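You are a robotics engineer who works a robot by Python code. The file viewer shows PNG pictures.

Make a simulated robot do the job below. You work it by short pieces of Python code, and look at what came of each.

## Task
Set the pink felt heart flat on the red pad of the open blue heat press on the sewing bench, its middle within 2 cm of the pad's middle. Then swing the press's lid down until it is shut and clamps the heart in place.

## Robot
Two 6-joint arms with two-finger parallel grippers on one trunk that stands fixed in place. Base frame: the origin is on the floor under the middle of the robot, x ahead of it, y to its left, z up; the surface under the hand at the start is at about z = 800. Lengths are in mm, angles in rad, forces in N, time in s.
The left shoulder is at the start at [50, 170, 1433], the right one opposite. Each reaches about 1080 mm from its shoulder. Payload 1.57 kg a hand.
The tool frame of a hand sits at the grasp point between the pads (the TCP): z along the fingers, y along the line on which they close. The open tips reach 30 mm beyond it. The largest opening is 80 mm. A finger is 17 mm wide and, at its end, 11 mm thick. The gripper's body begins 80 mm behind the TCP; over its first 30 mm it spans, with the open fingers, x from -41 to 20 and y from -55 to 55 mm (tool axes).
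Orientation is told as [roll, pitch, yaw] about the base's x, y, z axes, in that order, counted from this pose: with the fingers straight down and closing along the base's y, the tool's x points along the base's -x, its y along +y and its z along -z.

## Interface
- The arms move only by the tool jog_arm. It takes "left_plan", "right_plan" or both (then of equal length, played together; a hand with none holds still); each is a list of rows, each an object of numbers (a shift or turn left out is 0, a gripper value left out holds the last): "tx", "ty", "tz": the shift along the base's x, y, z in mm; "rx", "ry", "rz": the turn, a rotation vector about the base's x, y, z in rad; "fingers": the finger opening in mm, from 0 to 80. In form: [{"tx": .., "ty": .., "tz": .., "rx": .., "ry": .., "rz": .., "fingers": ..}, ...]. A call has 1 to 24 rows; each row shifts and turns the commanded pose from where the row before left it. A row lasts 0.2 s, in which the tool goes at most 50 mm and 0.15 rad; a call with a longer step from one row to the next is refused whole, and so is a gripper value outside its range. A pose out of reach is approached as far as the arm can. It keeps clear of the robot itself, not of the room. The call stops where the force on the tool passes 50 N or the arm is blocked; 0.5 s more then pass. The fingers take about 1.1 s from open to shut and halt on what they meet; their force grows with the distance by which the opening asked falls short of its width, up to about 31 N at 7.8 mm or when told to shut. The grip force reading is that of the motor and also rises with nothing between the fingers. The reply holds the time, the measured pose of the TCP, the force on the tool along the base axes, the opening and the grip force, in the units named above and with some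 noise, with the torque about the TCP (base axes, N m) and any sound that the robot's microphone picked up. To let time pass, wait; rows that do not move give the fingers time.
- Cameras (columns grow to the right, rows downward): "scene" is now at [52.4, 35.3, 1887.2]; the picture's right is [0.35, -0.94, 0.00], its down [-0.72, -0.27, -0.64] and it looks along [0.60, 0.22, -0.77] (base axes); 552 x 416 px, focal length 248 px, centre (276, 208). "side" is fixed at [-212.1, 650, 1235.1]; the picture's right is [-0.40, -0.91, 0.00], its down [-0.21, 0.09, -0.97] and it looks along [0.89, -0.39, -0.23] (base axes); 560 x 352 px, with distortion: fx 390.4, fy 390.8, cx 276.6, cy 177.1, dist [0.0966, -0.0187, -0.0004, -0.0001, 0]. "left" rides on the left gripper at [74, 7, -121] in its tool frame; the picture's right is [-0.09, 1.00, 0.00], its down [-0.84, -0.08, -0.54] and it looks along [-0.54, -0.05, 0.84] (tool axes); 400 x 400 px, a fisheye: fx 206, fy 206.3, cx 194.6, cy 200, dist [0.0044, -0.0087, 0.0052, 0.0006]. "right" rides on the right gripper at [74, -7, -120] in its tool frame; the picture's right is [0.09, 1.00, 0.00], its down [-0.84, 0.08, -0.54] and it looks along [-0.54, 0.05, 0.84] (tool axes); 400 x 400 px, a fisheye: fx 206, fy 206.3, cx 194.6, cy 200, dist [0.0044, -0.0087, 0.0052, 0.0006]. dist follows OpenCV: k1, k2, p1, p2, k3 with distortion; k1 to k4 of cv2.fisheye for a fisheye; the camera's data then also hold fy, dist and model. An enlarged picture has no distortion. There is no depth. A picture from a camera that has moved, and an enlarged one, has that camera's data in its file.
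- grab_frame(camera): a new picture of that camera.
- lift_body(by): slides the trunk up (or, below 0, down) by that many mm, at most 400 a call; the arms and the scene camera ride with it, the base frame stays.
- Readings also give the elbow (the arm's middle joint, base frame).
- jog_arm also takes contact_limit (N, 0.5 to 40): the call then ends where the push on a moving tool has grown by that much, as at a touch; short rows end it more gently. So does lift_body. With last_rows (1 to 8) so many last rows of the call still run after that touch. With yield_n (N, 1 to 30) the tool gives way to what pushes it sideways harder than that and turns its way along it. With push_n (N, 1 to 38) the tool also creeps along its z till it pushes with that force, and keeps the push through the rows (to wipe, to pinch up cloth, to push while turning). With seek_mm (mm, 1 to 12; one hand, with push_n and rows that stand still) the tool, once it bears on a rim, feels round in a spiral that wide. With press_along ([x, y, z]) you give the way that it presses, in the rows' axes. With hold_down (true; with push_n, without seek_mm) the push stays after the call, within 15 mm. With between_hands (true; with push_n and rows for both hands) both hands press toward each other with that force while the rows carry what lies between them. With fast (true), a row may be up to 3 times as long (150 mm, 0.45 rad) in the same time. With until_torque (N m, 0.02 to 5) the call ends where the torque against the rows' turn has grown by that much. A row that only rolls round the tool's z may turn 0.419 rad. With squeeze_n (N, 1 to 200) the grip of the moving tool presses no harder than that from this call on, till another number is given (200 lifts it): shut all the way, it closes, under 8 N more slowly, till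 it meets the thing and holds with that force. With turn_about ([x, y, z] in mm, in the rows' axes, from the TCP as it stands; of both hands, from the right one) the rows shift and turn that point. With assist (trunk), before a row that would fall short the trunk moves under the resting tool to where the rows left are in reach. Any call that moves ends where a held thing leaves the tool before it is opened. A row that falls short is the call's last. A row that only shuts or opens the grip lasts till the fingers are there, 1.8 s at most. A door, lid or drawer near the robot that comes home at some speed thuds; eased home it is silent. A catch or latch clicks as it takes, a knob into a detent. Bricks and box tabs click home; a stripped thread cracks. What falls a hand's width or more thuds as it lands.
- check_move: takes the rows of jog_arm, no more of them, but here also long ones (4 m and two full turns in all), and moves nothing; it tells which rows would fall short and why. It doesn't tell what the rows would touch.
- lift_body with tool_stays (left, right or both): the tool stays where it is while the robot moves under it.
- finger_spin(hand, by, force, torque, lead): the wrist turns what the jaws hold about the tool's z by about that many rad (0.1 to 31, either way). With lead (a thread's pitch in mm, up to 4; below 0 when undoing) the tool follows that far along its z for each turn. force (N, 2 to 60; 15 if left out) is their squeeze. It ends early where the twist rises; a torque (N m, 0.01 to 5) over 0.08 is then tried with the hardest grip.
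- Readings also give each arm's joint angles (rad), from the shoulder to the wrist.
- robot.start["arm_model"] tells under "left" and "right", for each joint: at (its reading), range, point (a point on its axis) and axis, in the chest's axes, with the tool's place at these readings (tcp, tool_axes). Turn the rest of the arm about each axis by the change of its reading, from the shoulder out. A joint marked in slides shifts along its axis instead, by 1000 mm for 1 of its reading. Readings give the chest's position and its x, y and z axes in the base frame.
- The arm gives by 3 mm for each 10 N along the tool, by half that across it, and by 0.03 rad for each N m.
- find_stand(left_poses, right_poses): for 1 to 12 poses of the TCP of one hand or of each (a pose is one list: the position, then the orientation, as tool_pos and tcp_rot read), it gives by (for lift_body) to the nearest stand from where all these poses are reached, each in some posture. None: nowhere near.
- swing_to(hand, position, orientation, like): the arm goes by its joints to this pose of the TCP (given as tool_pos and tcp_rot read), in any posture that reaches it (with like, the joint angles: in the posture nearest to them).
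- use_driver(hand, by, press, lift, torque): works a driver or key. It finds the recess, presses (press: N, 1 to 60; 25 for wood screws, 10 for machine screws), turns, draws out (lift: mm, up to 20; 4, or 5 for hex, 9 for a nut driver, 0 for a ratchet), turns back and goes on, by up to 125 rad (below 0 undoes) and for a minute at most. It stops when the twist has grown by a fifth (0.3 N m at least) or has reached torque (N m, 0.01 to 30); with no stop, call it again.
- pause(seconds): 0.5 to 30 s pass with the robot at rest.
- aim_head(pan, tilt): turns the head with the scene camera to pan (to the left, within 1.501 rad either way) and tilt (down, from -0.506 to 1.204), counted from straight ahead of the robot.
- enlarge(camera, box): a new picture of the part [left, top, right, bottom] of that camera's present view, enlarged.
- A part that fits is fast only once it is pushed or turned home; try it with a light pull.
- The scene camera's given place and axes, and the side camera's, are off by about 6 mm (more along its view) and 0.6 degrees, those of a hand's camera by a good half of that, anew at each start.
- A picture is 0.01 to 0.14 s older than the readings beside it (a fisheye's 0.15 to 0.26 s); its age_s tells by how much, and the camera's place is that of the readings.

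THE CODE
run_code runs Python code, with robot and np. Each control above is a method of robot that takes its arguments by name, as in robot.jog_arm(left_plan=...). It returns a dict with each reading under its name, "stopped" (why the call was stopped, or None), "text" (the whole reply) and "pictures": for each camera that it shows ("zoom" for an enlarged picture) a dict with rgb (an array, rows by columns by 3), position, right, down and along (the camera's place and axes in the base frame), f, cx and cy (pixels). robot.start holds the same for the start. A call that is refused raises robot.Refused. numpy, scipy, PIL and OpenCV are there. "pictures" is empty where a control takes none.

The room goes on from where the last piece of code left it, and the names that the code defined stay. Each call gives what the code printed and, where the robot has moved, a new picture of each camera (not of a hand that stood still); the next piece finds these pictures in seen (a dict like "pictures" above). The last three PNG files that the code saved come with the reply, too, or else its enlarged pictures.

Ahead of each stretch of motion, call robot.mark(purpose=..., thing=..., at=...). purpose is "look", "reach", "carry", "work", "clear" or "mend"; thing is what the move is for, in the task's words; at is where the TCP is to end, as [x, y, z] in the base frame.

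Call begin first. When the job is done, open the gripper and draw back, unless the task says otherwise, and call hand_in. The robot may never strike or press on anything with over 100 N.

Request:
begin()

```text
The code runs in /workdir/runs/start0.
time_s: 0.0
left_tool_pos: [309.3, 589.3, 1209.0]
left_tcp_rot: [0.002, 0.001, 0.0]
left_contact_force: [-0.8, -1.2, 0.1]
left_wrist_torque: [0.01, 0.0, 0.0]
left_gripper_width: 80.0
left_grip_force: 0.0
left_joint angles: [1.03, 0.0, 0.026, 0.056, 0.003, -1.562, -1.031]
left_elbow: [243.5, 496.4, 1430.3]
right_tool_pos: [728.3, -163.4, 1208.1]
right_tcp_rot: [-0.001, 0.002, 0.001]
right_contact_force: [0.4, 0.2, 0.4]
right_wrist_torque: [0.0, -0.02, 0.0]
right_gripper_width: 80.1
right_grip_force: 0.1
right_joint angles: [-0.002, 0.0, 0.122, 0.143, 0.003, -1.562, 0.003]
right_elbow: [618.1, -169.1, 1431.3]
trunk travel left (down, up): [-938.0, 32.0]
chest position: [10.9, 5.3, 1434.6]
chest axes: [[1.0, 0.0012, -0.009], [-0.0012, 1.0, -0.0043], [0.009, 0.0044, 1.0]]
head pan, tilt: [0.353, 0.866]
at 0 s; pictures: scene, right, left, side
```

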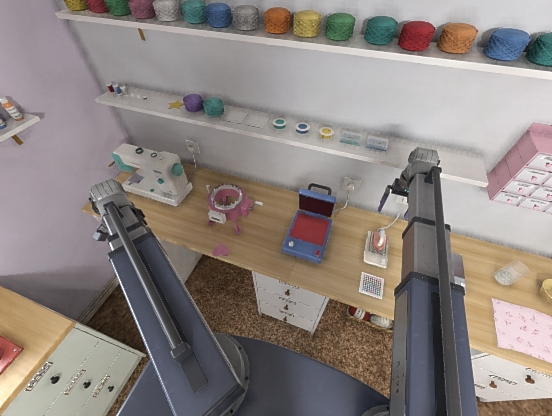

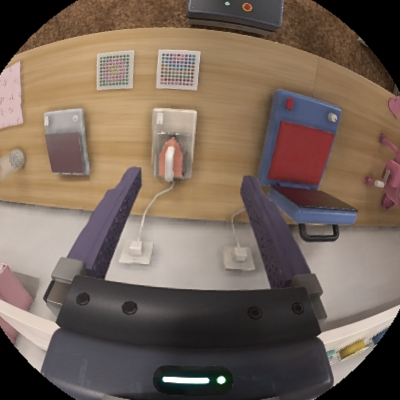

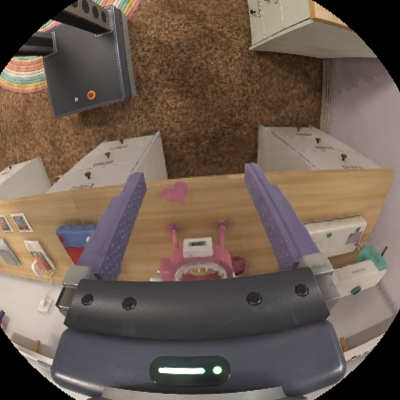

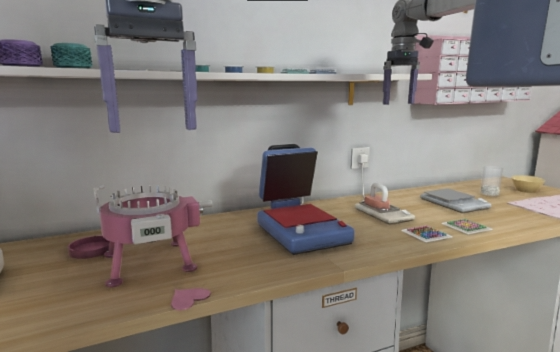

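```python
from PIL import Image
import json
print(robot.start.keys())
print(robot.start['arm_model'])
for k,p in robot.start['pictures'].items():
    print(k,{a:b for a,b in p.items() if a!='rgb'})
Z={}
def zoom(name,cam,box):
    r=robot.enlarge(camera=cam,box=box)
    p=r['pictures']['zoom']; Z[name]=p
    Image.fromarray(np.asarray(p['rgb']).astype('uint8')).save(name+'.png')
    print(name,p['rgb'].shape,{a:b for a,b in p.items() if a!='rgb'})
    return p
zoom('sc_press','scene',[265,175,360,270]);
zoom('sd_press','side',[240,135,370,265]);
zoom('r_press','right',[235,80,385,250]);
```

```text
dict_keys(['stopped', 'text', 'time_s', 'left_tool_pos', 'left_tcp_rot', 'left_contact_force', 'left_wrist_torque', 'left_gripper_width', 'left_grip_force', 'left_joint angles', 'left_elbow', 'right_tool_pos', 'right_tcp_rot', 'right_contact_force', 'right_wrist_torque', 'right_gripper_width', 'right_grip_force', 'right_joint angles', 'right_elbow', 'trunk travel left (down, up)', 'chest position', 'chest axes', 'head pan, tilt', 'pictures', 'arm_model'])
{'left': {'at': [1.02992, 0.0, 0.02618, 0.0562, 0.00419, -1.56294, -1.03097], 'range': [[-1.8675, 1.8675], [0.0, 0.0], [0.0, 0.24435], [0.0, 0.24435], [-2.86234, 2.86234], [-2.00713, 2.00713], [-3.00197, 3.00197]], 'point': [[38.1, 164.2, -110.0], [37.1, 163.8, 0.0], [194.7, 426.2, 2.6], [233.9, 491.6, 3.2], [233.9, 491.6, 3.2], [285.4, 577.3, 4.0], [286.5, 577.9, -61.0]], 'axis': [[-0.009, -0.0043, 1.0], [0.0, 0.0, 0.0], [0.5148, 0.8573, 0.0084], [0.5148, 0.8573, 0.0084], [-0.5148, -0.8573, -0.0084], [0.8572, -0.5148, 0.0096], [-0.0166, -0.009, 0.9998]], 'slides': [False, False, True, True, False, False, False], 'tcp': [289.1, 579.3, -215.9], 'tool_axes': [[-0.9999, 0.0009, -0.0166], [0.0008, 1.0, 0.009], [0.0166, 0.009, -0.9998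]]}, 'right': {'at': [-0.00175, 0.0, 0.12252, 0.14399, 0.00314, -1.56277, 0.00314], 'range': [[-1.8675, 1.8675], [0.0, 0.0], [0.0, 0.24435], [0.0, 0.24435], [-2.86234, 2.86234], [-2.00713, 2.00713], [-3.00197, 3.00197]], 'point': [[38.1, -175.7, -111.5], [37.1, -176.2, -1.5], [439.7, -175.5, 2.1], [603.6, -175.2, 3.6], [603.6, -175.2, 3.6], [703.6, -175.1, 4.5], [704.7, -174.6, -60.5]], 'axis': [[0.009, 0.0043, -1.0], [0.0, 0.0, 0.0], [1.0, 0.0018, 0.009], [1.0, 0.0018, 0.009], [1.0, 0.0018, 0.009], [0.0018, -1.0, -0.0074], [0.017, 0.0075, -0.9998]], 'slides': [False, False, True, True, False, False, False], 'tcp': [707.4, -173.4, -215.4], 'tool_axes': [[-0.9999, 0.0014, -0.017], [0.0013, 1.0, 0.0075], [0.017, 0.0075, -0.9998]]}}
scene {'position': array([  52.4,   35.3, 1887.2]), 'right': array([ 0.3463, -0.9381,  0.001 ]), 'down': array([-0.7201, -0.2665, -0.6406]), 'along': array([ 0.6013,  0.2212, -0.7678]), 'f': 247.9, 'cx': 276.0, 'cy': 208.0, 'age_s': 0.13}
right {'position': array([ 655.5, -169.1, 1330.4]), 'right': array([-9.080e-02,  9.959e-01, -9.000e-04]), 'down': array([0.8371, 0.0768, 0.5415]), 'along': array([ 0.5394,  0.0484, -0.8406]), 'f': 206.0, 'cx': 194.6, 'cy': 200.0, 'fy': 206.3, 'dist': array([ 0.0044, -0.0087,  0.0052,  0.0006]), 'model': 'fisheye', 'age_s': 0.21}
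left {'position': array([ 237.4,  595.5, 1330. ]), 'right': array([ 9.180e-02,  9.958e-01, -5.000e-04]), 'down': array([ 0.8373, -0.0769,  0.5414]), 'along': array([ 0.5391, -0.0502, -0.8407]), 'f': 206.0, 'cx': 194.6, 'cy': 200.0, 'fy': 206.3, 'dist': array([ 0.0044, -0.0087,  0.0052,  0.0006]), 'model': 'fisheye', 'age_s': 0.192}
side {'position': array([-212.1,  650. , 1235.1]), 'right': array([-0.404 , -0.9148,  0.    ]), 'down': array([-0.2134,  0.0943, -0.9724]), 'along': array([ 0.8895, -0.3929, -0.2333]), 'f': 390.4, 'cx': 276.6, 'cy': 177.1, 'fy': 390.8, 'dist': array([ 0.0966, -0.0187, -0.0004, -0.0001,  0.    ]), 'model': 'radial', 'age_s': 0.116}
sc_press (416, 552, 3) {'position': array([  52.4,   35.3, 1887.2]), 'right': array([ 0.3463, -0.9381,  0.001 ]), 'down': array([-0.7201, -0.2665, -0.6406]), 'along': array([ 0.6013,  0.2212, -0.7678]), 'f': 1085.6, 'cx': 116.2, 'cy': 144.5, 'age_s': 0.13}
sd_press (350, 560, 3) {'position': array([-212.1,  650. , 1235.1]), 'right': array([-0.404 , -0.9148,  0.    ]), 'down': array([-0.2134,  0.0943, -0.9724]), 'along': array([ 0.8895, -0.3929, -0.2333]), 'f': 1056.1, 'cx': 203.7, 'cy': 113.4, 'age_s': 0.116}
r_press (400, 400, 3) {'position': array([ 655.5, -169.1, 1330.4]), 'right': array([-9.080e-02,  9.959e-01, -9.000e-04]), 'down': array([0.8371, 0.0768, 0.5415]), 'along': array([ 0.5394,  0.0484, -0.8406]), 'f': 282.2, 'cx': -56.8, 'cy': 292.9, 'age_s': 0.21}
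at 0 s; pictures: sc_press.png, sd_press.png, r_press.png
```

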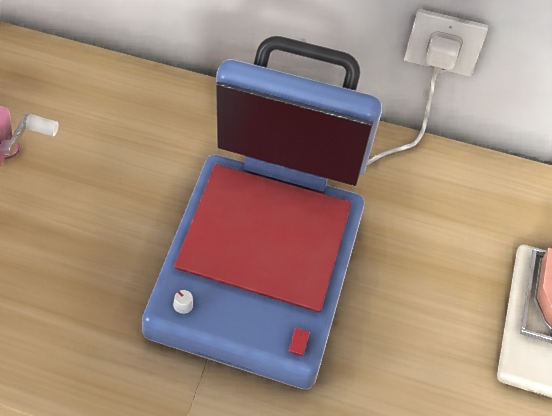

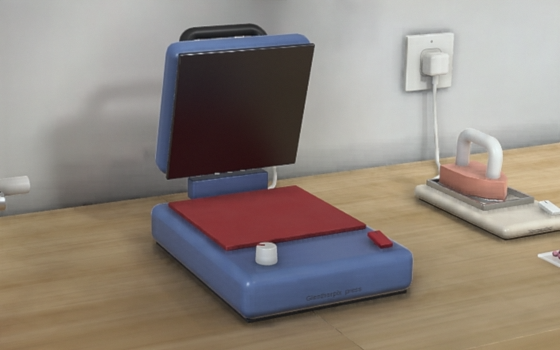

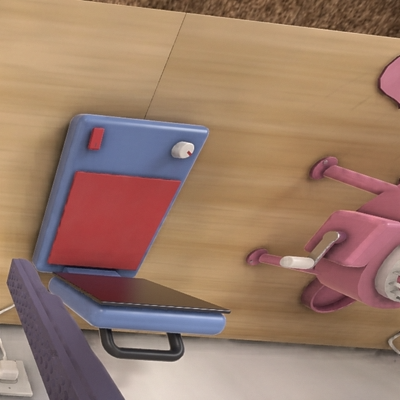

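```python
zoom('sc_heart','scene',[196,230,248,270]);
zoom('sd_heart','side',[160,275,230,320]);
zoom('l_heart','left',[150,168,200,218]);
```

```text
sc_heart (416, 552, 3) {'position': array([  52.4,   35.3, 1887.2]), 'right': array([ 0.3463, -0.9381,  0.001 ]), 'down': array([-0.7201, -0.2665, -0.6406]), 'along': array([ 0.6013,  0.2212, -0.7678]), 'f': 2578.3, 'cx': 837.6, 'cy': -228.8, 'age_s': 0.13}
sd_heart (350, 560, 3) {'position': array([-212.1,  650. , 1235.1]), 'right': array([-0.404 , -0.9148,  0.    ]), 'down': array([-0.2134,  0.0943, -0.9724]), 'along': array([ 0.8895, -0.3929, -0.2333]), 'f': 3076.5, 'cx': 914.3, 'cy': -760.4, 'age_s': 0.116}
l_heart (400, 400, 3) {'position': array([ 237.4,  595.5, 1330. ]), 'right': array([ 9.180e-02,  9.958e-01, -5.000e-04]), 'down': array([ 0.8373, -0.0769,  0.5414]), 'along': array([ 0.5391, -0.0502, -0.8407]), 'f': 1492.2, 'cx': 345.2, 'cy': 252.0, 'age_s': 0.192}
at 0 s; pictures: sc_heart.png, sd_heart.png, l_heart.png
```

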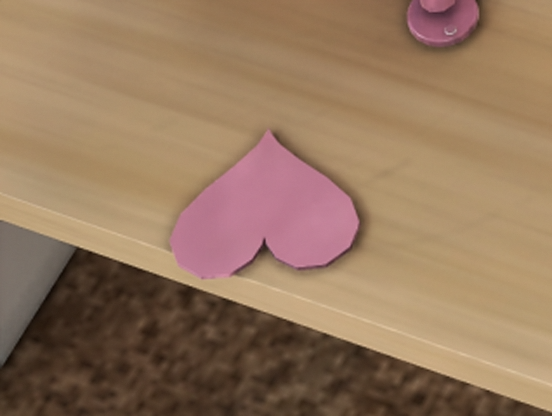

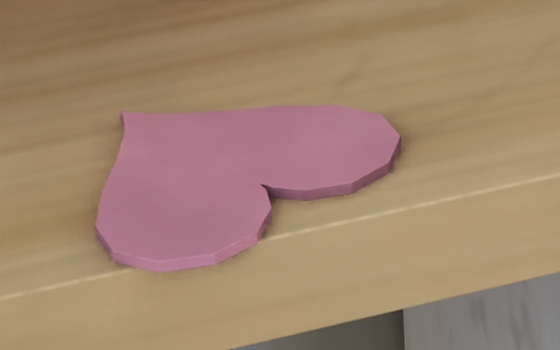

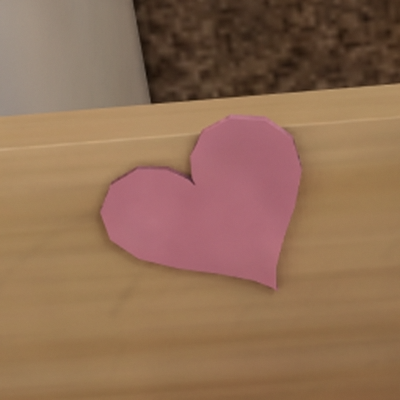

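```python
np.set_printoptions(precision=3,suppress=True,linewidth=150)
import cv2
def ray(p,u,v):
    if isinstance(p,str): p=Z[p]
    fy=p.get('fy',p['f'])
    K=np.array([[p['f'],0,p['cx']],[0,fy,p['cy']],[0,0,1.]])
    if p.get('model')=='fisheye':
        x,y=cv2.fisheye.undistortPoints(np.array([[[u,v]]],float),K,np.array(p['dist'],float))[0,0]
    elif p.get('model')=='radial':
        x,y=cv2.undistortPoints(np.array([[[u,v]]],float),K,np.array(p['dist'],float))[0,0]
    else:
        x,y=(u-p['cx'])/p['f'],(v-p['cy'])/fy
    d=x*np.array(p['right'])+y*np.array(p['down'])+np.array(p['along'])
    return np.array(p['position'],float),d/np.linalg.norm(d)
def tri(*obs):
    A=np.zeros((3,3));b=np.zeros(3);R=[ray(*o) for o in obs]
    for o,d in R:
        M=np.eye(3)-np.outer(d,d);A+=M;b+=M@o
    X=np.linalg.solve(A,b)
    return X,[round(float(np.linalg.norm(np.cross(X-o,d))),1) for o,d in R]
def onz(p,u,v,z):
    o,d=ray(p,u,v);return o+d*(z-o[2])/d[2]
print('tip',tri(('sc_heart',269,129),('sd_heart',121,111),('l_heart',276,290)))
print('notch',tri(('sc_heart',264,237),('sd_heart',261,184),('l_heart',195,185)))
print('side R',tri(('sc_heart',360,222),('sd_heart',401,138),('l_heart',100,214)))
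print('pad FL',tri(('sc_press',176,266),('sd_press',226,248),('r_press',181,181)))
print('pad FR',tri(('sc_press',321,308),('sd_press',366,224),('r_press',76,172)))
print('pad BL',tri(('sc_press',216,165),('sd_press',168,203),('r_press',136,271)))
print('pad BR',tri(('sc_press',350,200),('sd_press',297,186),('r_press',48,263)))
print('platen TL',tri(('sc_press',217,84),('sd_press',178,55),('r_press',230,312)))
print('platen TR',tri(('sc_press',371,121),('sd_press',314,44),('r_press',102,304)))
print('platen BL',tri(('sc_press',219,148),('sd_press',167,179),('r_press',144,279)))
print('platen BR',tri(('sc_press',356,185),('sd_press',295,163),('r_press',55,273)))
print('knob',tri(('sc_press',183,296),('sd_press',266,245),('r_press',185,151)))
```

```text
tip (array([595.769, 534.443, 794.8  ]), [1.4, 2.7, 2.8])
notch (array([540.491, 507.163, 795.404]), [1.0, 2.5, 2.6])
side R (array([558.62 , 465.471, 791.598]), [5.8, 2.3, 5.5])
pad FL (array([716.188, 213.533, 850.709]), [6.3, 4.1, 5.4])
pad FR (array([718.889,  44.011, 850.367]), [4.7, 2.8, 3.6])
pad BL (array([876.319, 214.229, 850.89 ]), [6.2, 4.0, 7.1])
pad BR (array([877.917,  45.422, 849.37 ]), [3.9, 4.2, 4.6])
platen TL (array([ 839.135,  214.878, 1032.383]), [5.6, 4.7, 6.4])
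platen TR (array([ 842.298,   46.322, 1032.439]), [3.6, 4.8, 5.6])
platen BL (array([878.841, 213.73 , 879.387]), [6.3, 4.2, 6.5])
platen BR (array([880.4  ,  46.686, 879.231]), [6.3, 4.8, 7.9])
knob (array([673.982, 189.494, 863.185]), [3.9, 2.6, 3.1])
at 0 s; pictures: none, as the robot has not moved
```

```python
zoom('sc_lid','scene',[292,176,346,222]);
zoom('sd_lid','side',[252,138,326,212]);
zoom('r_lid','right',[262,175,365,250]);
```

```text
sc_lid (416, 552, 3) {'position': array([  52.4,   35.3, 1887.2]), 'right': array([ 0.346, -0.938,  0.001]), 'down': array([-0.72 , -0.267, -0.641]), 'along': array([ 0.601,  0.221, -0.768]), 'f': 2242.0, 'cx': -112.9, 'cy': 289.4, 'age_s': 0.13}
sd_lid (350, 560, 3) {'position': array([-212.1,  650. , 1235.1]), 'right': array([-0.404, -0.915,  0.   ]), 'down': array([-0.213,  0.094, -0.972]), 'along': array([ 0.889, -0.393, -0.233]), 'f': 1848.6, 'cx': 221.4, 'cy': 184.8, 'age_s': 0.116}
r_lid (400, 400, 3) {'position': array([ 655.5, -169.1, 1330.4]), 'right': array([-0.091,  0.996, -0.001]), 'down': array([0.837, 0.077, 0.541]), 'along': array([ 0.539,  0.048, -0.841]), 'f': 514.4, 'cx': -174.7, 'cy': 156.8, 'age_s': 0.21}
at 0 s; pictures: sc_lid.png, sd_lid.png, r_lid.png
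```

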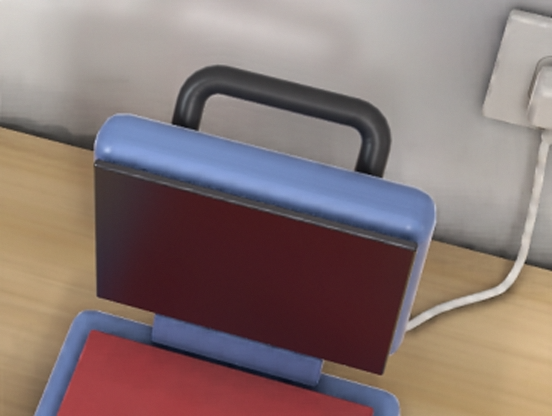

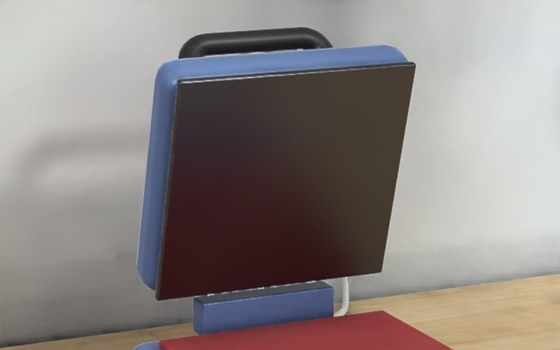

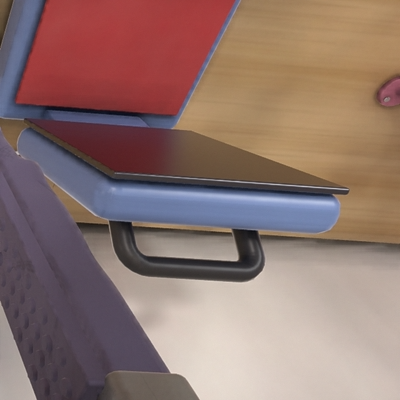

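```python
zoom('sc_shelf','scene',[260,100,450,230]);
zoom('sd_shelf','side',[180,0,450,130]);
zoom('sd_rhand','side',[360,0,460,110]);
```

```text
sc_shelf (416, 552, 3) {'position': array([  52.4,   35.3, 1887.2]), 'right': array([ 0.346, -0.938,  0.001]), 'down': array([-0.72 , -0.267, -0.641]), 'along': array([ 0.601,  0.221, -0.768]), 'f': 720.3, 'cx': 46.5, 'cy': 332.9, 'age_s': 0.13}
sd_shelf (350, 560, 3) {'position': array([-212.1,  650. , 1235.1]), 'right': array([-0.404, -0.915,  0.   ]), 'down': array([-0.213,  0.094, -0.972]), 'along': array([ 0.889, -0.393, -0.233]), 'f': 821.6, 'cx': 201.8, 'cy': 365.2, 'age_s': 0.116}
sd_rhand (350, 560, 3) {'position': array([-212.1,  650. , 1235.1]), 'right': array([-0.404, -0.915,  0.   ]), 'down': array([-0.213,  0.094, -0.972]), 'along': array([ 0.889, -0.393, -0.233]), 'f': 1271.7, 'cx': -145.3, 'cy': 563.5, 'age_s': 0.116}
at 0 s; pictures: sc_shelf.png, sd_shelf.png, sd_rhand.png
```

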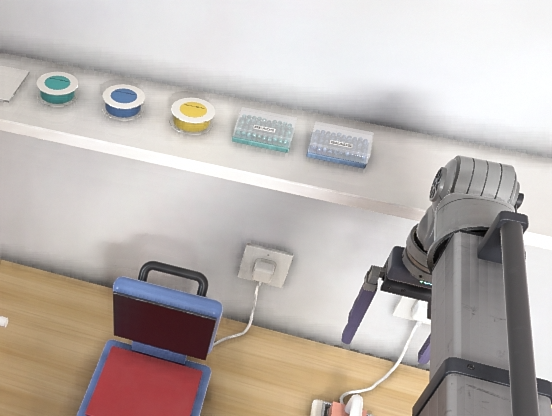

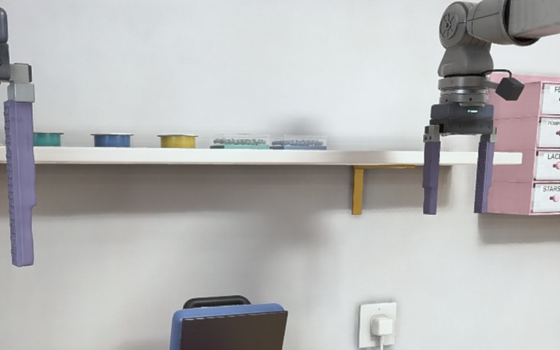

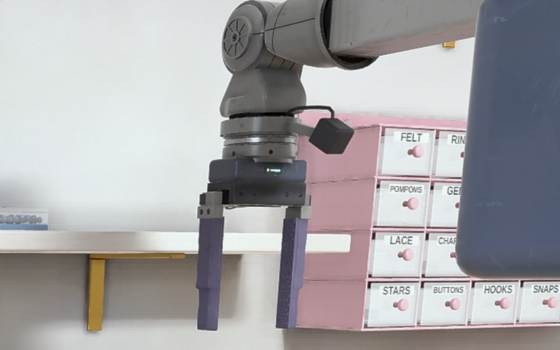

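```python
print('handle L corner',tri(('sc_lid',203,82),('sd_lid',196,46),('r_lid',249,268)))
print('handle R corner',tri(('sc_lid',371,120),('sd_lid',315,40),('r_lid',135,263)))
print('shell top L',tri(('sc_lid',112,125),('sd_lid',168,63),('r_lid',333,208)))
print('yellow spool',tri(('sc_shelf',192,108),('sd_shelf',178,135)))
for z in (1270,1280,1290): print('shelf edge',onz('sc_shelf',100,144,z),onz('sc_shelf',300,185,z))
for n,pts in (('sc_heart',[(0,193),(552,381)]),('l_heart',[(0,148),(400,113)]),('sd_heart',[(0,297),(560,175)])):
    print('edge',n,[onz(n,*p,792) for p in pts])
def outline(p,z,thr=None):
    if isinstance(p,str): p=Z[p]
    im=cv2.GaussianBlur(np.asarray(p['rgb']).astype(np.float32),(0,0),1.0)
    m=((im[...,2]-im[...,1])>-5)&((im[...,0]-im[...,1])>35)&(im[...,0]>110)
    cs,_=cv2.findContours(m.astype('uint8'),cv2.RETR_EXTERNAL,cv2.CHAIN_APPROX_NONE)
    c=max(cs,key=cv2.contourArea)[:,0,:]
    return np.array([onz(p,u,v,z) for u,v in c])
def cen(o):
    M=cv2.moments(o[:,:2].astype(np.float32));return np.array([M['m10'],M['m01']])/M['m00'],M['m00']
OL={n:outline(n,795) for n in ('sc_heart','l_heart','sd_heart')}
im=np.full((800,800,3),255,'uint8')
def P(x,y): return (int(400-(y-510)*6),int(400-(x-550)*6))
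for (n,o),c in zip(OL.items(),[(255,0,0),(0,160,0),(0,0,255)]):
    print(n,cen(o))
    for x,y,_ in o: cv2.circle(im,P(x,y),1,c,-1)
    ws=[(round(np.ptp(o[:,0]*np.cos(a)+o[:,1]*np.sin(a)),1),int(np.degrees(a)+.5)) for a in np.radians(np.arange(0,180,2))]
    print(min(ws),max(ws))
for x in range(490,620,10): cv2.line(im,P(x,400),P(x,600),(220,220,220));cv2.putText(im,str(x),(0,P(x,0)[1]),0,.4,(0,0,0))
for y in range(450,580,10): cv2.line(im,P(400,y),P(700,y),(220,220,220));cv2.putText(im,str(y),(P(0,y)[0],12),0,.4,(0,0,0))
Image.fromarray(im).save('ol.png')
print(robot.check_move(left_plan=[dict(tx=220,ty=-60,tz=0,rz=-0.3),dict(tz=-100),dict(tz=-285)])['text'])
print(robot.check_move(left_plan=[dict(tx=220,ty=-60,tz=0,rz=-0.3),dict(tz=-100),dict(tz=-285)],right_plan=[dict(tx=-270),dict(tz=-100),dict(tz=-285)])['text'])
zoom('sd_lhand','side',[80,0,220,140]);
zoom('sc_knit','scene',[195,175,275,260]);
```

```text
handle L corner (array([ 907.555,  174.196, 1042.339]), [3.3, 4.2, 5.6])
handle R corner (array([ 910.963,   84.993, 1041.236]), [4.0, 5.3, 6.8])
shell top L (array([ 856.356,  212.012, 1039.859]), [6.5, 3.7, 4.7])
yellow spool (array([1000.473,  155.733, 1285.443]), [1.6, 1.6])
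shelf edge [ 892.039  263.164 1270.   ] [ 897.803  -17.335 1270.   ]
shelf edge [ 878.435  259.472 1280.   ] [ 884.105  -16.482 1280.   ]
shelf edge [ 864.831  255.78  1290.   ] [ 870.408  -15.63  1290.   ]
edge sc_heart [array([517.861, 640.482, 792.   ]), array([520.092, 347.49 , 792.   ])]
edge l_heart [array([518.864, 426.927, 792.   ]), array([517.811, 591.596, 792.   ])]
edge sd_heart [array([518.872, 580.807, 792.   ]), array([517.647, 433.142, 792.   ])]
sc_heart (array([550.527, 512.43 ]), 4458.725659691729)
(np.float64(78.1), 72) (np.float64(90.0), 116)
l_heart (array([552.276, 510.153]), 4542.325626108795)
(np.float64(79.2), 74) (np.float64(92.0), 116)
sd_heart (array([549.675, 515.583]), 4709.915807538666)
(np.float64(78.6), 74) (np.float64(92.9), 120)
left hand would fall short: row 2, 3 (row 2: the arm can't take that pose from this posture; short by 101.0 mm and 0.0 rad; no clear posture reaches the last pose from here; with assist the robot looks for a place from which the rows are in reach)
left hand would fall short: row 2, 3 (row 2: the arm can't take that pose from this posture; short by 101.0 mm and 0.0 rad; no clear posture reaches the last pose from here; with assist the robot looks for a place from which the rows are in reach)
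right hand would fall short: row 2, 3 (row 2: joint 2, 3 at its end (1 is at the shoulder); short by 101.0 mm and 0.0 rad; no clear posture reaches the last pose from here; with assist the robot looks for a place from which the rows are in reach)
sd_lhand (350, 560, 3) {'position': array([-212.1,  650. , 1235.1]), 'right': array([-0.404, -0.915,  0.   ]), 'down': array([-0.213,  0.094, -0.972]), 'along': array([ 0.889, -0.393, -0.233]), 'f': 996.6, 'cx': 595.9, 'cy': 442.3, 'age_s': 0.116}
sc_knit (416, 552, 3) {'position': array([  52.4,   35.3, 1887.2]), 'right': array([ 0.346, -0.938,  0.001]), 'down': array([-0.72 , -0.267, -0.641]), 'along': array([ 0.601,  0.221, -0.768]), 'f': 1213.3, 'cx': 476.7, 'cy': 161.5, 'age_s': 0.13}
at 0 s; pictures: scene, side, ol.png, sd_lhand.png, sc_knit.png
```

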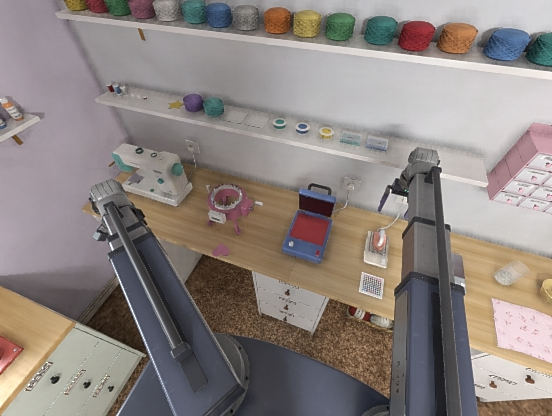

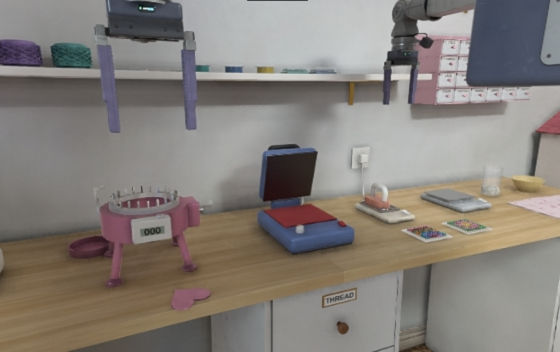

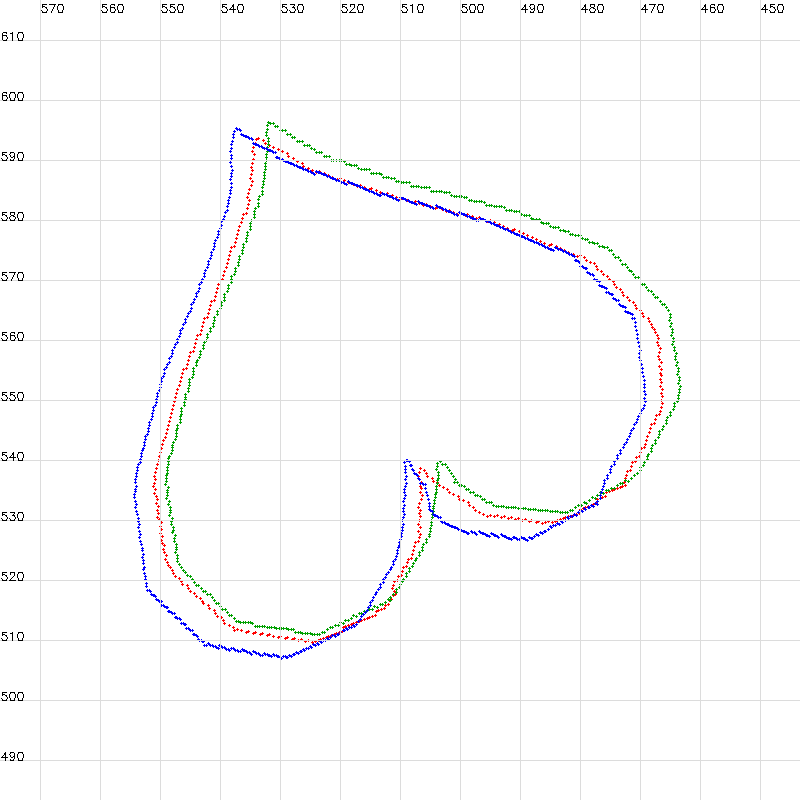

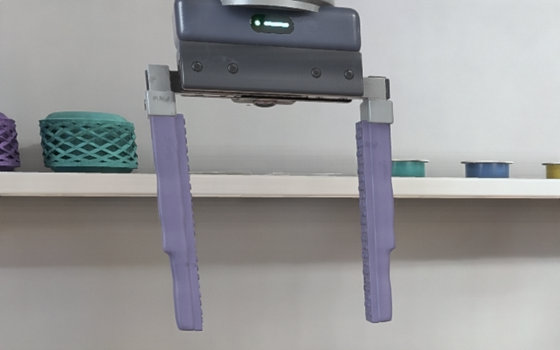

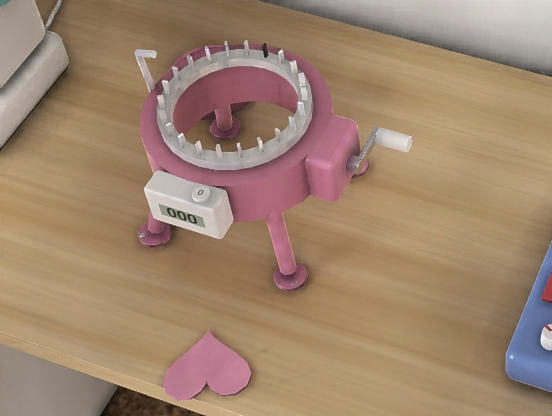

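```python
for tz in (-5,-20,-40,10,30):
    print(tz,robot.check_move(left_plan=[dict(tx=100,tz=tz)])['text'])
print(robot.check_move(left_plan=[dict(tx=100,tz=-20)],right_plan=[dict(tx=-100,tz=-20)])['text'])
print(robot.check_move(left_plan=[dict(tx=217,ty=-60,rz=-0.25)],right_plan=[dict(tx=-270,ty=-60)])['text'])
print(robot.find_stand(left_poses=[[526,530,822,0,0,-0.25]]))
print(robot.find_stand(left_poses=[[526,530,822,0,0,-0.25],[526,530,842,0,0,-0.25]]))
print('knit display',tri(('sc_knit',181,216),(robot.start['pictures']['side'],151,231)))
print('knit crank',tri(('sc_knit',410,144),(robot.start['pictures']['side'],213,204)))
print('feet',onz('sc_knit',291,277,795),onz('sc_knit',154,235,795))
zoom('l_tips','left',[110,150,290,250]);
zoom('sd_ltips','side',[95,105,135,140]);
zoom('sd_ltips2','side',[170,105,210,140]);
```

```text
-5 left hand would fall short: row 1 (row 1: the arm can't take that pose from this posture; short by 45.0 mm and 0.0 rad; no clear posture reaches the last pose from here; with assist the robot looks for a place from which the rows are in reach)
-20 left hand would fall short: row 1 (row 1: the arm can't take that pose from this posture; short by 91.0 mm and 0.0 rad; no clear posture reaches the last pose from here; with assist the robot looks for a place from which the rows are in reach)
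-40 left hand would fall short: row 1 (row 1: the arm can't take that pose from this posture; short by 105.0 mm and 0.0 rad; no clear posture reaches the last pose from here; with assist the robot looks for a place from which the rows are in reach)
10 left hand would fall short: row 1 (row 1: the arm can't take that pose from this posture; short by 88.0 mm and 0.0 rad; no clear posture reaches the last pose from here; with assist the robot looks for a place from which the rows are in reach)
30 left hand would fall short: row 1 (row 1: the arm can't take that pose from this posture; short by 100.0 mm and 0.0 rad; no clear posture reaches the last pose from here; it does with the tool turned by [-0.524, 0.0, 0.0] rad about the base axes; with assist the robot looks for a place from which the rows are in reach)
left hand would fall short: row 1 (row 1: the arm can't take that pose from this posture; short by 91.0 mm and 0.0 rad; no clear posture reaches the last pose from here; with assist the robot looks for a place from which the rows are in reach)
right hand would fall short: row 1 (row 1: the arm can't take that pose from this posture; short by 91.0 mm and 0.0 rad; no clear posture reaches the last pose from here; with assist the robot looks for a place from which the rows are in reach)
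every row is in reach
{'stopped': None, 'text': 'by: None', 'by': None, 'pictures': {}}
{'stopped': None, 'text': 'by: None', 'by': None, 'pictures': {}}
knit display (array([644.101, 571.127, 916.637]), [2.3, 2.3])
knit crank (array([816.332, 391.069, 907.919]), [1.4, 1.4])
feet [684.513 482.505 795.   ] [682.609 650.604 795.   ]
l_tips (400, 400, 3) {'position': array([ 237.4,  595.5, 1330. ]), 'right': array([ 0.092,  0.996, -0.001]), 'down': array([ 0.837, -0.077,  0.541]), 'along': array([ 0.539, -0.05 , -0.841]), 'f': 419.2, 'cx': 186.2, 'cy': 199.8, 'age_s': 0.192}
sd_ltips (350, 560, 3) {'position': array([-212.1,  650. , 1235.1]), 'right': array([-0.404, -0.915,  0.   ]), 'down': array([-0.213,  0.094, -0.972]), 'along': array([ 0.889, -0.393, -0.233]), 'f': 3945.5, 'cx': 1884.0, 'cy': 716.6, 'age_s': 0.116}
sd_ltips2 (350, 560, 3) {'position': array([-212.1,  650. , 1235.1]), 'right': array([-0.404, -0.915,  0.   ]), 'down': array([-0.213,  0.094, -0.972]), 'along': array([ 0.889, -0.393, -0.233]), 'f': 3927.6, 'cx': 1145.0, 'cy': 719.7, 'age_s': 0.116}
at 0 s; pictures: scene, side, l_tips.png, sd_ltips.png, sd_ltips2.png
```

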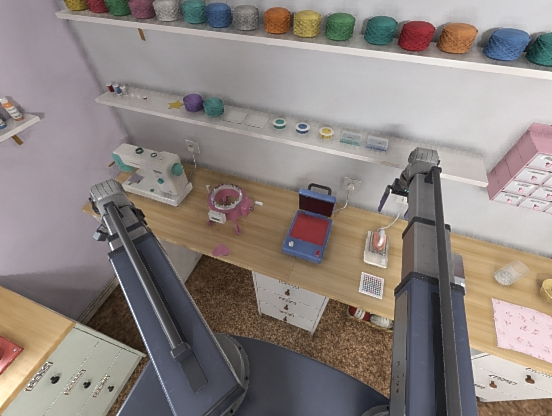

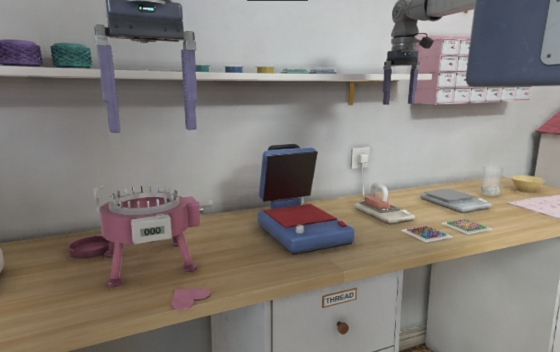

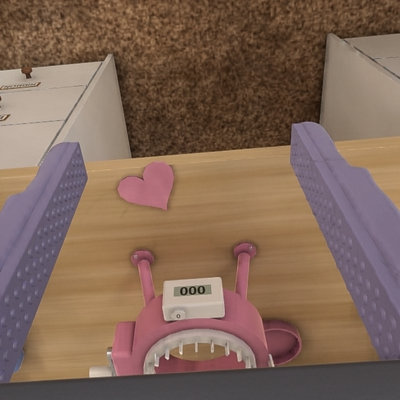

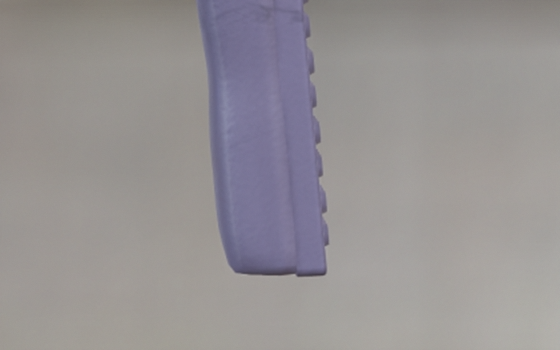

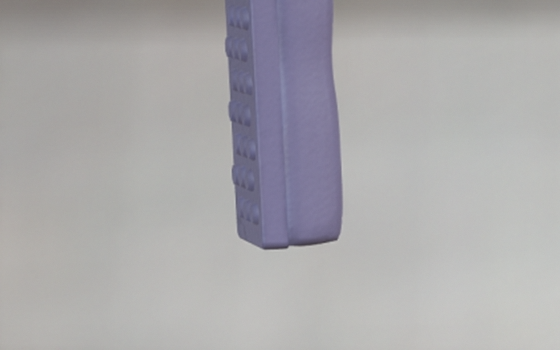

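```python
from scipy.spatial.transform import Rotation as Rot
def ease(n):
    t=np.linspace(0,1,n+1);s=3*t**2-2*t**3;return np.diff(s)
def rows(d,rz=0,n=8,f0=None,f1=None):
    out=[];c=0
    for w in ease(n):
        c+=w
        r=dict(tx=float(d[0]*w),ty=float(d[1]*w),rz=float(rz*w))
        if f1 is not None: r['fingers']=float(f1)
        out.append(r)
    return out
robot.mark(purpose='reach',thing='pink felt heart',at=[528,529,822])
r=robot.jog_arm(left_plan=rows([528-309.3,529.3-589.3],-0.244,9,f1=57),right_plan=rows([-272,-60],0,9))
print(r['text'])
pA=robot.grab_frame(camera='left')['pictures']['left']
def proj(p,X):
    if isinstance(p,str): p=Z[p]
    d=np.array(X,float)-p['position'];c=np.array([d@p['right'],d@p['down'],d@p['along']])
    fy=p.get('fy',p['f']);K=np.array([[p['f'],0,p['cx']],[0,fy,p['cy']],[0,0,1.]])
    if p.get('model')=='fisheye': return cv2.fisheye.projectPoints(c.reshape(1,1,3),np.zeros(3),np.zeros(3),K,np.array(p['dist'],float))[0][0,0]
    if p.get('model')=='radial': return cv2.projectPoints(c.reshape(1,1,3),np.zeros(3),np.zeros(3),K,np.array(p['dist'],float))[0][0,0]
    return np.array([p['f']*c[0]/c[2]+p['cx'],fy*c[1]/c[2]+p['cy']])
u,v=proj(pA,[551,512,795]);zoom('lA','left',[int(u-28),int(v-28),int(u+28),int(v+28)])
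assert r['stopped'] is None and r['right_tool_pos'][0]<470
r=robot.lift_body(by=-345)
print(r['text'])
pB=robot.grab_frame(camera='left')['pictures']['left']
u,v=proj(pB,[545,520,795]);zoom('lB','left',[int(u-70),int(v-70),int(u+70),int(v+70)])
```

```text
time_s: 2.5
left_tool_pos: [528.1, 528.2, 1206.2]
left_tcp_rot: [0.004, 0.001, -0.245]
left_contact_force: [0.3, 1.1, -0.6]
left_wrist_torque: [0.01, -0.02, 0.01]
left_gripper_width: 57.0
left_grip_force: 0.0
left_joint angles: [0.646, 0.0, 0.077, 0.106, -0.002, -1.559, -0.89]
left_elbow: [436.9, 463.2, 1431.9]
right_tool_pos: [460.2, -222.2, 1211.8]
right_tcp_rot: [-0.001, 0.002, 0.001]
right_contact_force: [-0.5, -0.3, -0.3]
right_wrist_torque: [0.02, -0.03, -0.01]
right_gripper_width: 80.1
right_grip_force: 0.1
right_joint angles: [0.148, 0.0, 0.0, 0.003, 0.003, -1.564, -0.148]
right_elbow: [348.2, -215.0, 1436.1]
left joints allow a turn about the tool's z of: [2.094, -3.84]
right joints allow a turn about the tool's z of: [3.142, -2.793]
trunk travel left (down, up): [-938.0, 32.0]
chest position: [13.5, 7.2, 1434.7]
chest axes: [[1.0, -0.0002, -0.0087], [0.0002, 1.0, -0.0044], [0.0087, 0.0044, 1.0]]
head pan, tilt: [0.353, 0.866]
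lA (400, 400, 3) {'position': array([ 459. ,  552.4, 1327.9]), 'right': array([0.331, 0.944, 0.004]), 'down': array([ 0.794, -0.281,  0.54 ]), 'along': array([ 0.51 , -0.175, -0.842]), 'f': 1231.4, 'cx': 230.9, 'cy': 716.7, 'age_s': 0.197}
time_s: 6.7
left_tool_pos: [527.4, 529.6, 862.3]
left_tcp_rot: [0.004, 0.0, -0.243]
left_contact_force: [0.3, 0.2, 0.1]
left_wrist_torque: [-0.02, -0.03, 0.0]
left_gripper_width: 57.0
left_grip_force: 0.1
left_joint angles: [0.646, 0.0, 0.079, 0.108, -0.002, -1.559, -0.888]
left_elbow: [439.9, 463.4, 1090.5]
right_tool_pos: [458.4, -222.3, 866.8]
right_tcp_rot: [-0.001, 0.002, 0.001]
right_contact_force: [-0.3, -0.9, -0.1]
right_wrist_torque: [0.01, -0.01, 0.02]
right_gripper_width: 80.1
right_grip_force: 0.1
right_joint angles: [0.143, 0.0, 0.0, 0.003, 0.003, -1.564, -0.143]
right_elbow: [350.7, -215.6, 1089.7]
trunk travel left (down, up): [-593.0, 377.0]
chest position: [10.3, 4.8, 1089.9]
chest axes: [[1.0, -0.0001, -0.0087], [0.0001, 1.0, -0.0044], [0.0087, 0.0044, 1.0]]
head pan, tilt: [0.353, 0.866]
lB (400, 400, 3) {'position': array([459.6, 552.5, 983.7]), 'right': array([0.329, 0.944, 0.004]), 'down': array([ 0.793, -0.278,  0.541]), 'along': array([ 0.512, -0.175, -0.841]), 'f': 522.4, 'cx': 211.0, 'cy': 278.2, 'age_s': 0.204}
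at 7 s; pictures: scene, right, left, side, lA.png, lB.png
```

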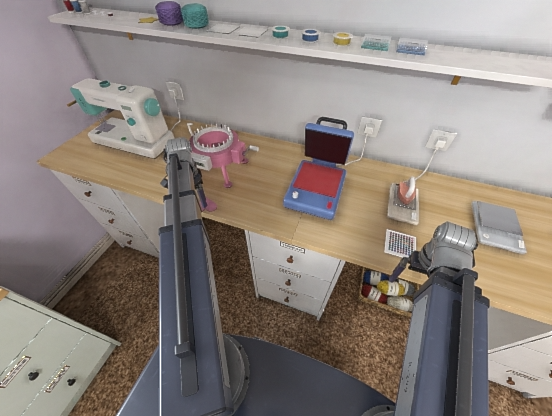

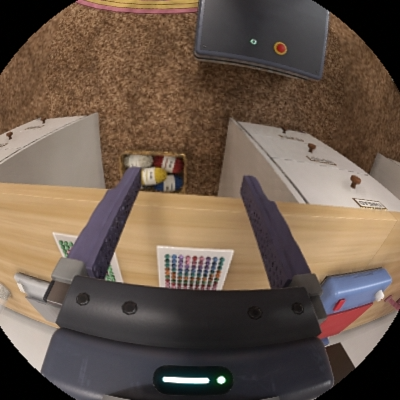

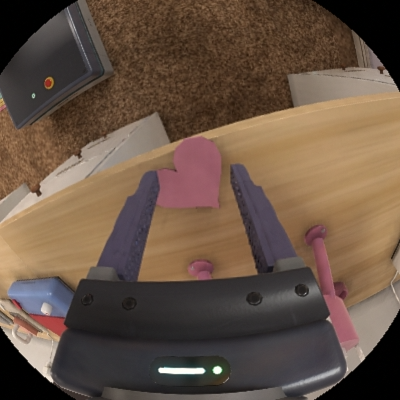

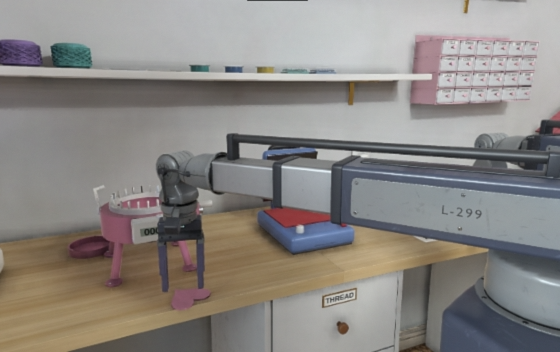

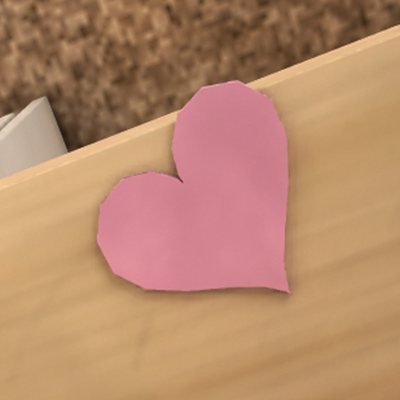

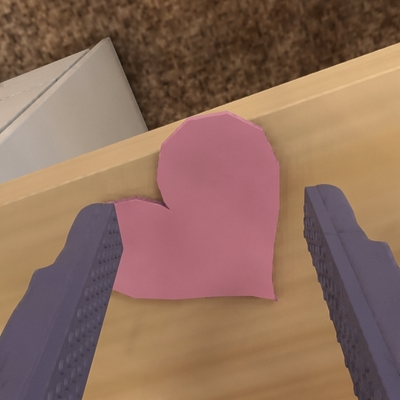

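```python
print('tip',tri(('lA',291,293),('lB',276,301),('l_heart',276,290)))
print('notch',tri(('lA',183,183),('lB',170,210),('l_heart',195,185)))
print('tip',tri(('lB',276,301),('sc_heart',269,129),('sd_heart',121,111)))
print('notch',tri(('lB',170,210),('sc_heart',264,237),('sd_heart',261,184)))
R0=np.diag([-1.,1,-1])
def toolR(rpy): return Rot.from_euler('xyz',rpy).as_matrix()@R0
T=np.array(r['left_tool_pos']);Rt=toolR(r['left_tcp_rot'])
for sy in (-1,1):
    for x in (8.5,-8.5):
        X=T+Rt@[x,sy*28.5,30]; print(sy,x,X,proj('lB',X))
# observed tip corner, on the plane of the tips
for uv in ((113,203),(305,187),(88,204),(328,184)):
    X=onz('lB',*uv,T[2]-30); print(uv,Rt.T@(X-T))
im=cv2.resize(np.asarray(Z['lB']['rgb']).astype('uint8'),None,fx=2,fy=2,interpolation=cv2.INTER_CUBIC)
for sy in (-1,1):
    for zz,c in ((795,(0,255,0)),(T[2]-30,(255,255,0))):
        q=[]
        for x,y in ((8.5,28.5),(8.5,39.5),(-8.5,39.5),(-8.5,28.5)):
            X=T+Rt@[x,sy*y,30];X[2]=zz;q.append(proj('lB',X)*2)
        cv2.polylines(im,[np.array(q).astype(np.int32)],True,c,1)
zoom('sdB','side',[150,265,230,315])
for sy in (-1,1):
    for x in (8.5,-8.5):
        X=T+Rt@[x,sy*28.5,30]; print(sy,x,proj('sdB',X))
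zoom('sc_press2','scene',[275,110,365,225])
Image.fromarray(im).save('ov.png')
```

```text
tip (array([587.11 , 535.684, 808.394]), [0.3, 2.1, 2.3])
notch (array([533.614, 509.074, 808.182]), [0.4, 2.4, 2.3])
tip (array([596.179, 536.112, 793.423]), [0.4, 1.7, 1.3])
notch (array([539.84 , 508.48 , 794.558]), [0.7, 1.1, 1.5])
-1 8.5 [512.321 504.099 832.186] [117.969 192.452]
-1 -8.5 [528.822 500.009 832.186] [127.667 240.232]
1 8.5 [526.036 559.424 832.414] [301.615 176.571]
1 -8.5 [542.537 555.334 832.414] [301.523 226.014]
(113, 203) [  5.17  -30.722  29.877]
(305, 187) [ 4.923 29.553 30.118]
(88, 204) [  5.569 -38.635  29.846]
(328, 184) [ 5.254 36.633 30.147]
sdB (350, 560, 3) {'position': array([-212.1,  650. , 1235.1]), 'right': array([-0.404, -0.915,  0.   ]), 'down': array([-0.213,  0.094, -0.972]), 'along': array([ 0.889, -0.393, -0.233]), 'f': 2762.5, 'cx': 884.4, 'cy': -613.0, 'age_s': 0.127}
-1 8.5 [331.703 162.751]
-1 -8.5 [332.838 133.901]
1 8.5 [127.632 179.485]
1 -8.5 [132.923 149.951]
sc_press2 (416, 552, 3) {'position': array([  49.6,   34.8, 1541.9]), 'right': array([ 0.345, -0.939,  0.001]), 'down': array([-0.72 , -0.266, -0.641]), 'along': array([ 0.602,  0.22 , -0.768]), 'f': 896.8, 'cx': 116.8, 'cy': 354.5, 'age_s': 0.108}
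at 7 s; pictures: sdB.png, sc_press2.png, ov.png
```

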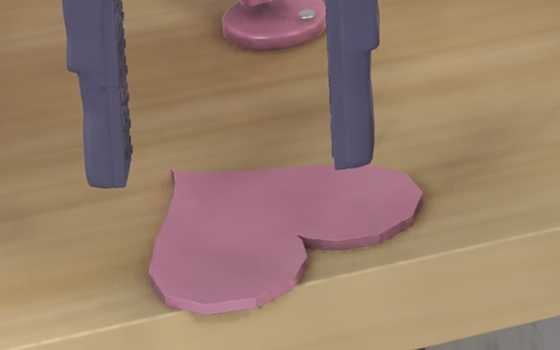

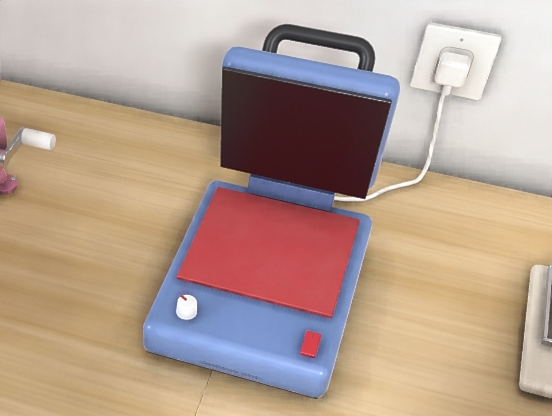

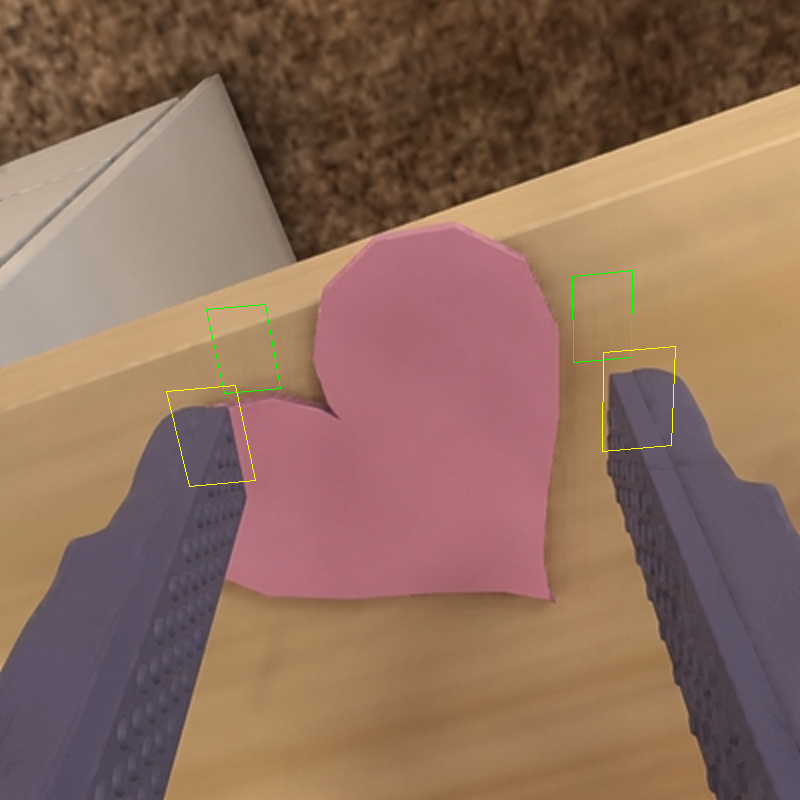

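```python
def show(r,h='left'):
    print(r['time_s'],'stopped:',r['stopped'],'|',*[f"{k}={r.get(h+'_'+k)}" for k in ('tool_pos','tcp_rot','contact_force','wrist_torque','gripper_width','grip_force')])
    for l in r['text'].split('\n'):
        if not l.startswith(('time_s','left_','right_','chest','head','trunk travel','left joints','right joints')): print('   >',l)
robot.mark(purpose='reach',thing='pink felt heart',at=[524,533,823])
r=robot.jog_arm(left_plan=[dict(tx=-3.6,ty=4.0)]);show(r)
r=robot.lift_body(by=-31,contact_limit=3);show(r)
zoom('lC','left',[135,120,255,240]);
zoom('sdC','side',[150,270,230,320]);
```

```text
7.5 stopped: None | tool_pos=[523.7, 532.0, 863.2] tcp_rot=[0.004, 0.0, -0.243] contact_force=[0.2, -0.2, -0.2] wrist_torque=[-0.03, -0.02, -0.01] gripper_width=57.0 grip_force=0.0
10.1 stopped: the force on the tool changed by as much as was asked; the commanded pose is now the measured one | tool_pos=[523.3, 533.1, 834.0] tcp_rot=[0.004, 0.0, -0.243] contact_force=[-0.1, -0.3, -0.6] wrist_torque=[-0.02, -0.01, -0.01] gripper_width=57.0 grip_force=0.0
   > stopped: the force on the tool changed by as much as was asked; the commanded pose is now the measured one
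lC (400, 400, 3) {'position': array([455.3, 557.8, 953.5]), 'right': array([0.33 , 0.944, 0.003]), 'down': array([ 0.793, -0.278,  0.541]), 'along': array([ 0.512, -0.176, -0.841]), 'f': 632.3, 'cx': 198.4, 'cy': 269.2, 'age_s': 0.191}
sdC (350, 560, 3) {'position': array([-212.1,  650. , 1235.1]), 'right': array([-0.404, -0.915,  0.   ]), 'down': array([-0.213,  0.094, -0.972]), 'along': array([ 0.889, -0.393, -0.233]), 'f': 2766.9, 'cx': 885.2, 'cy': -648.6, 'age_s': 0.115}
at 10 s; pictures: scene, right, left, side, lC.png, sdC.png
```

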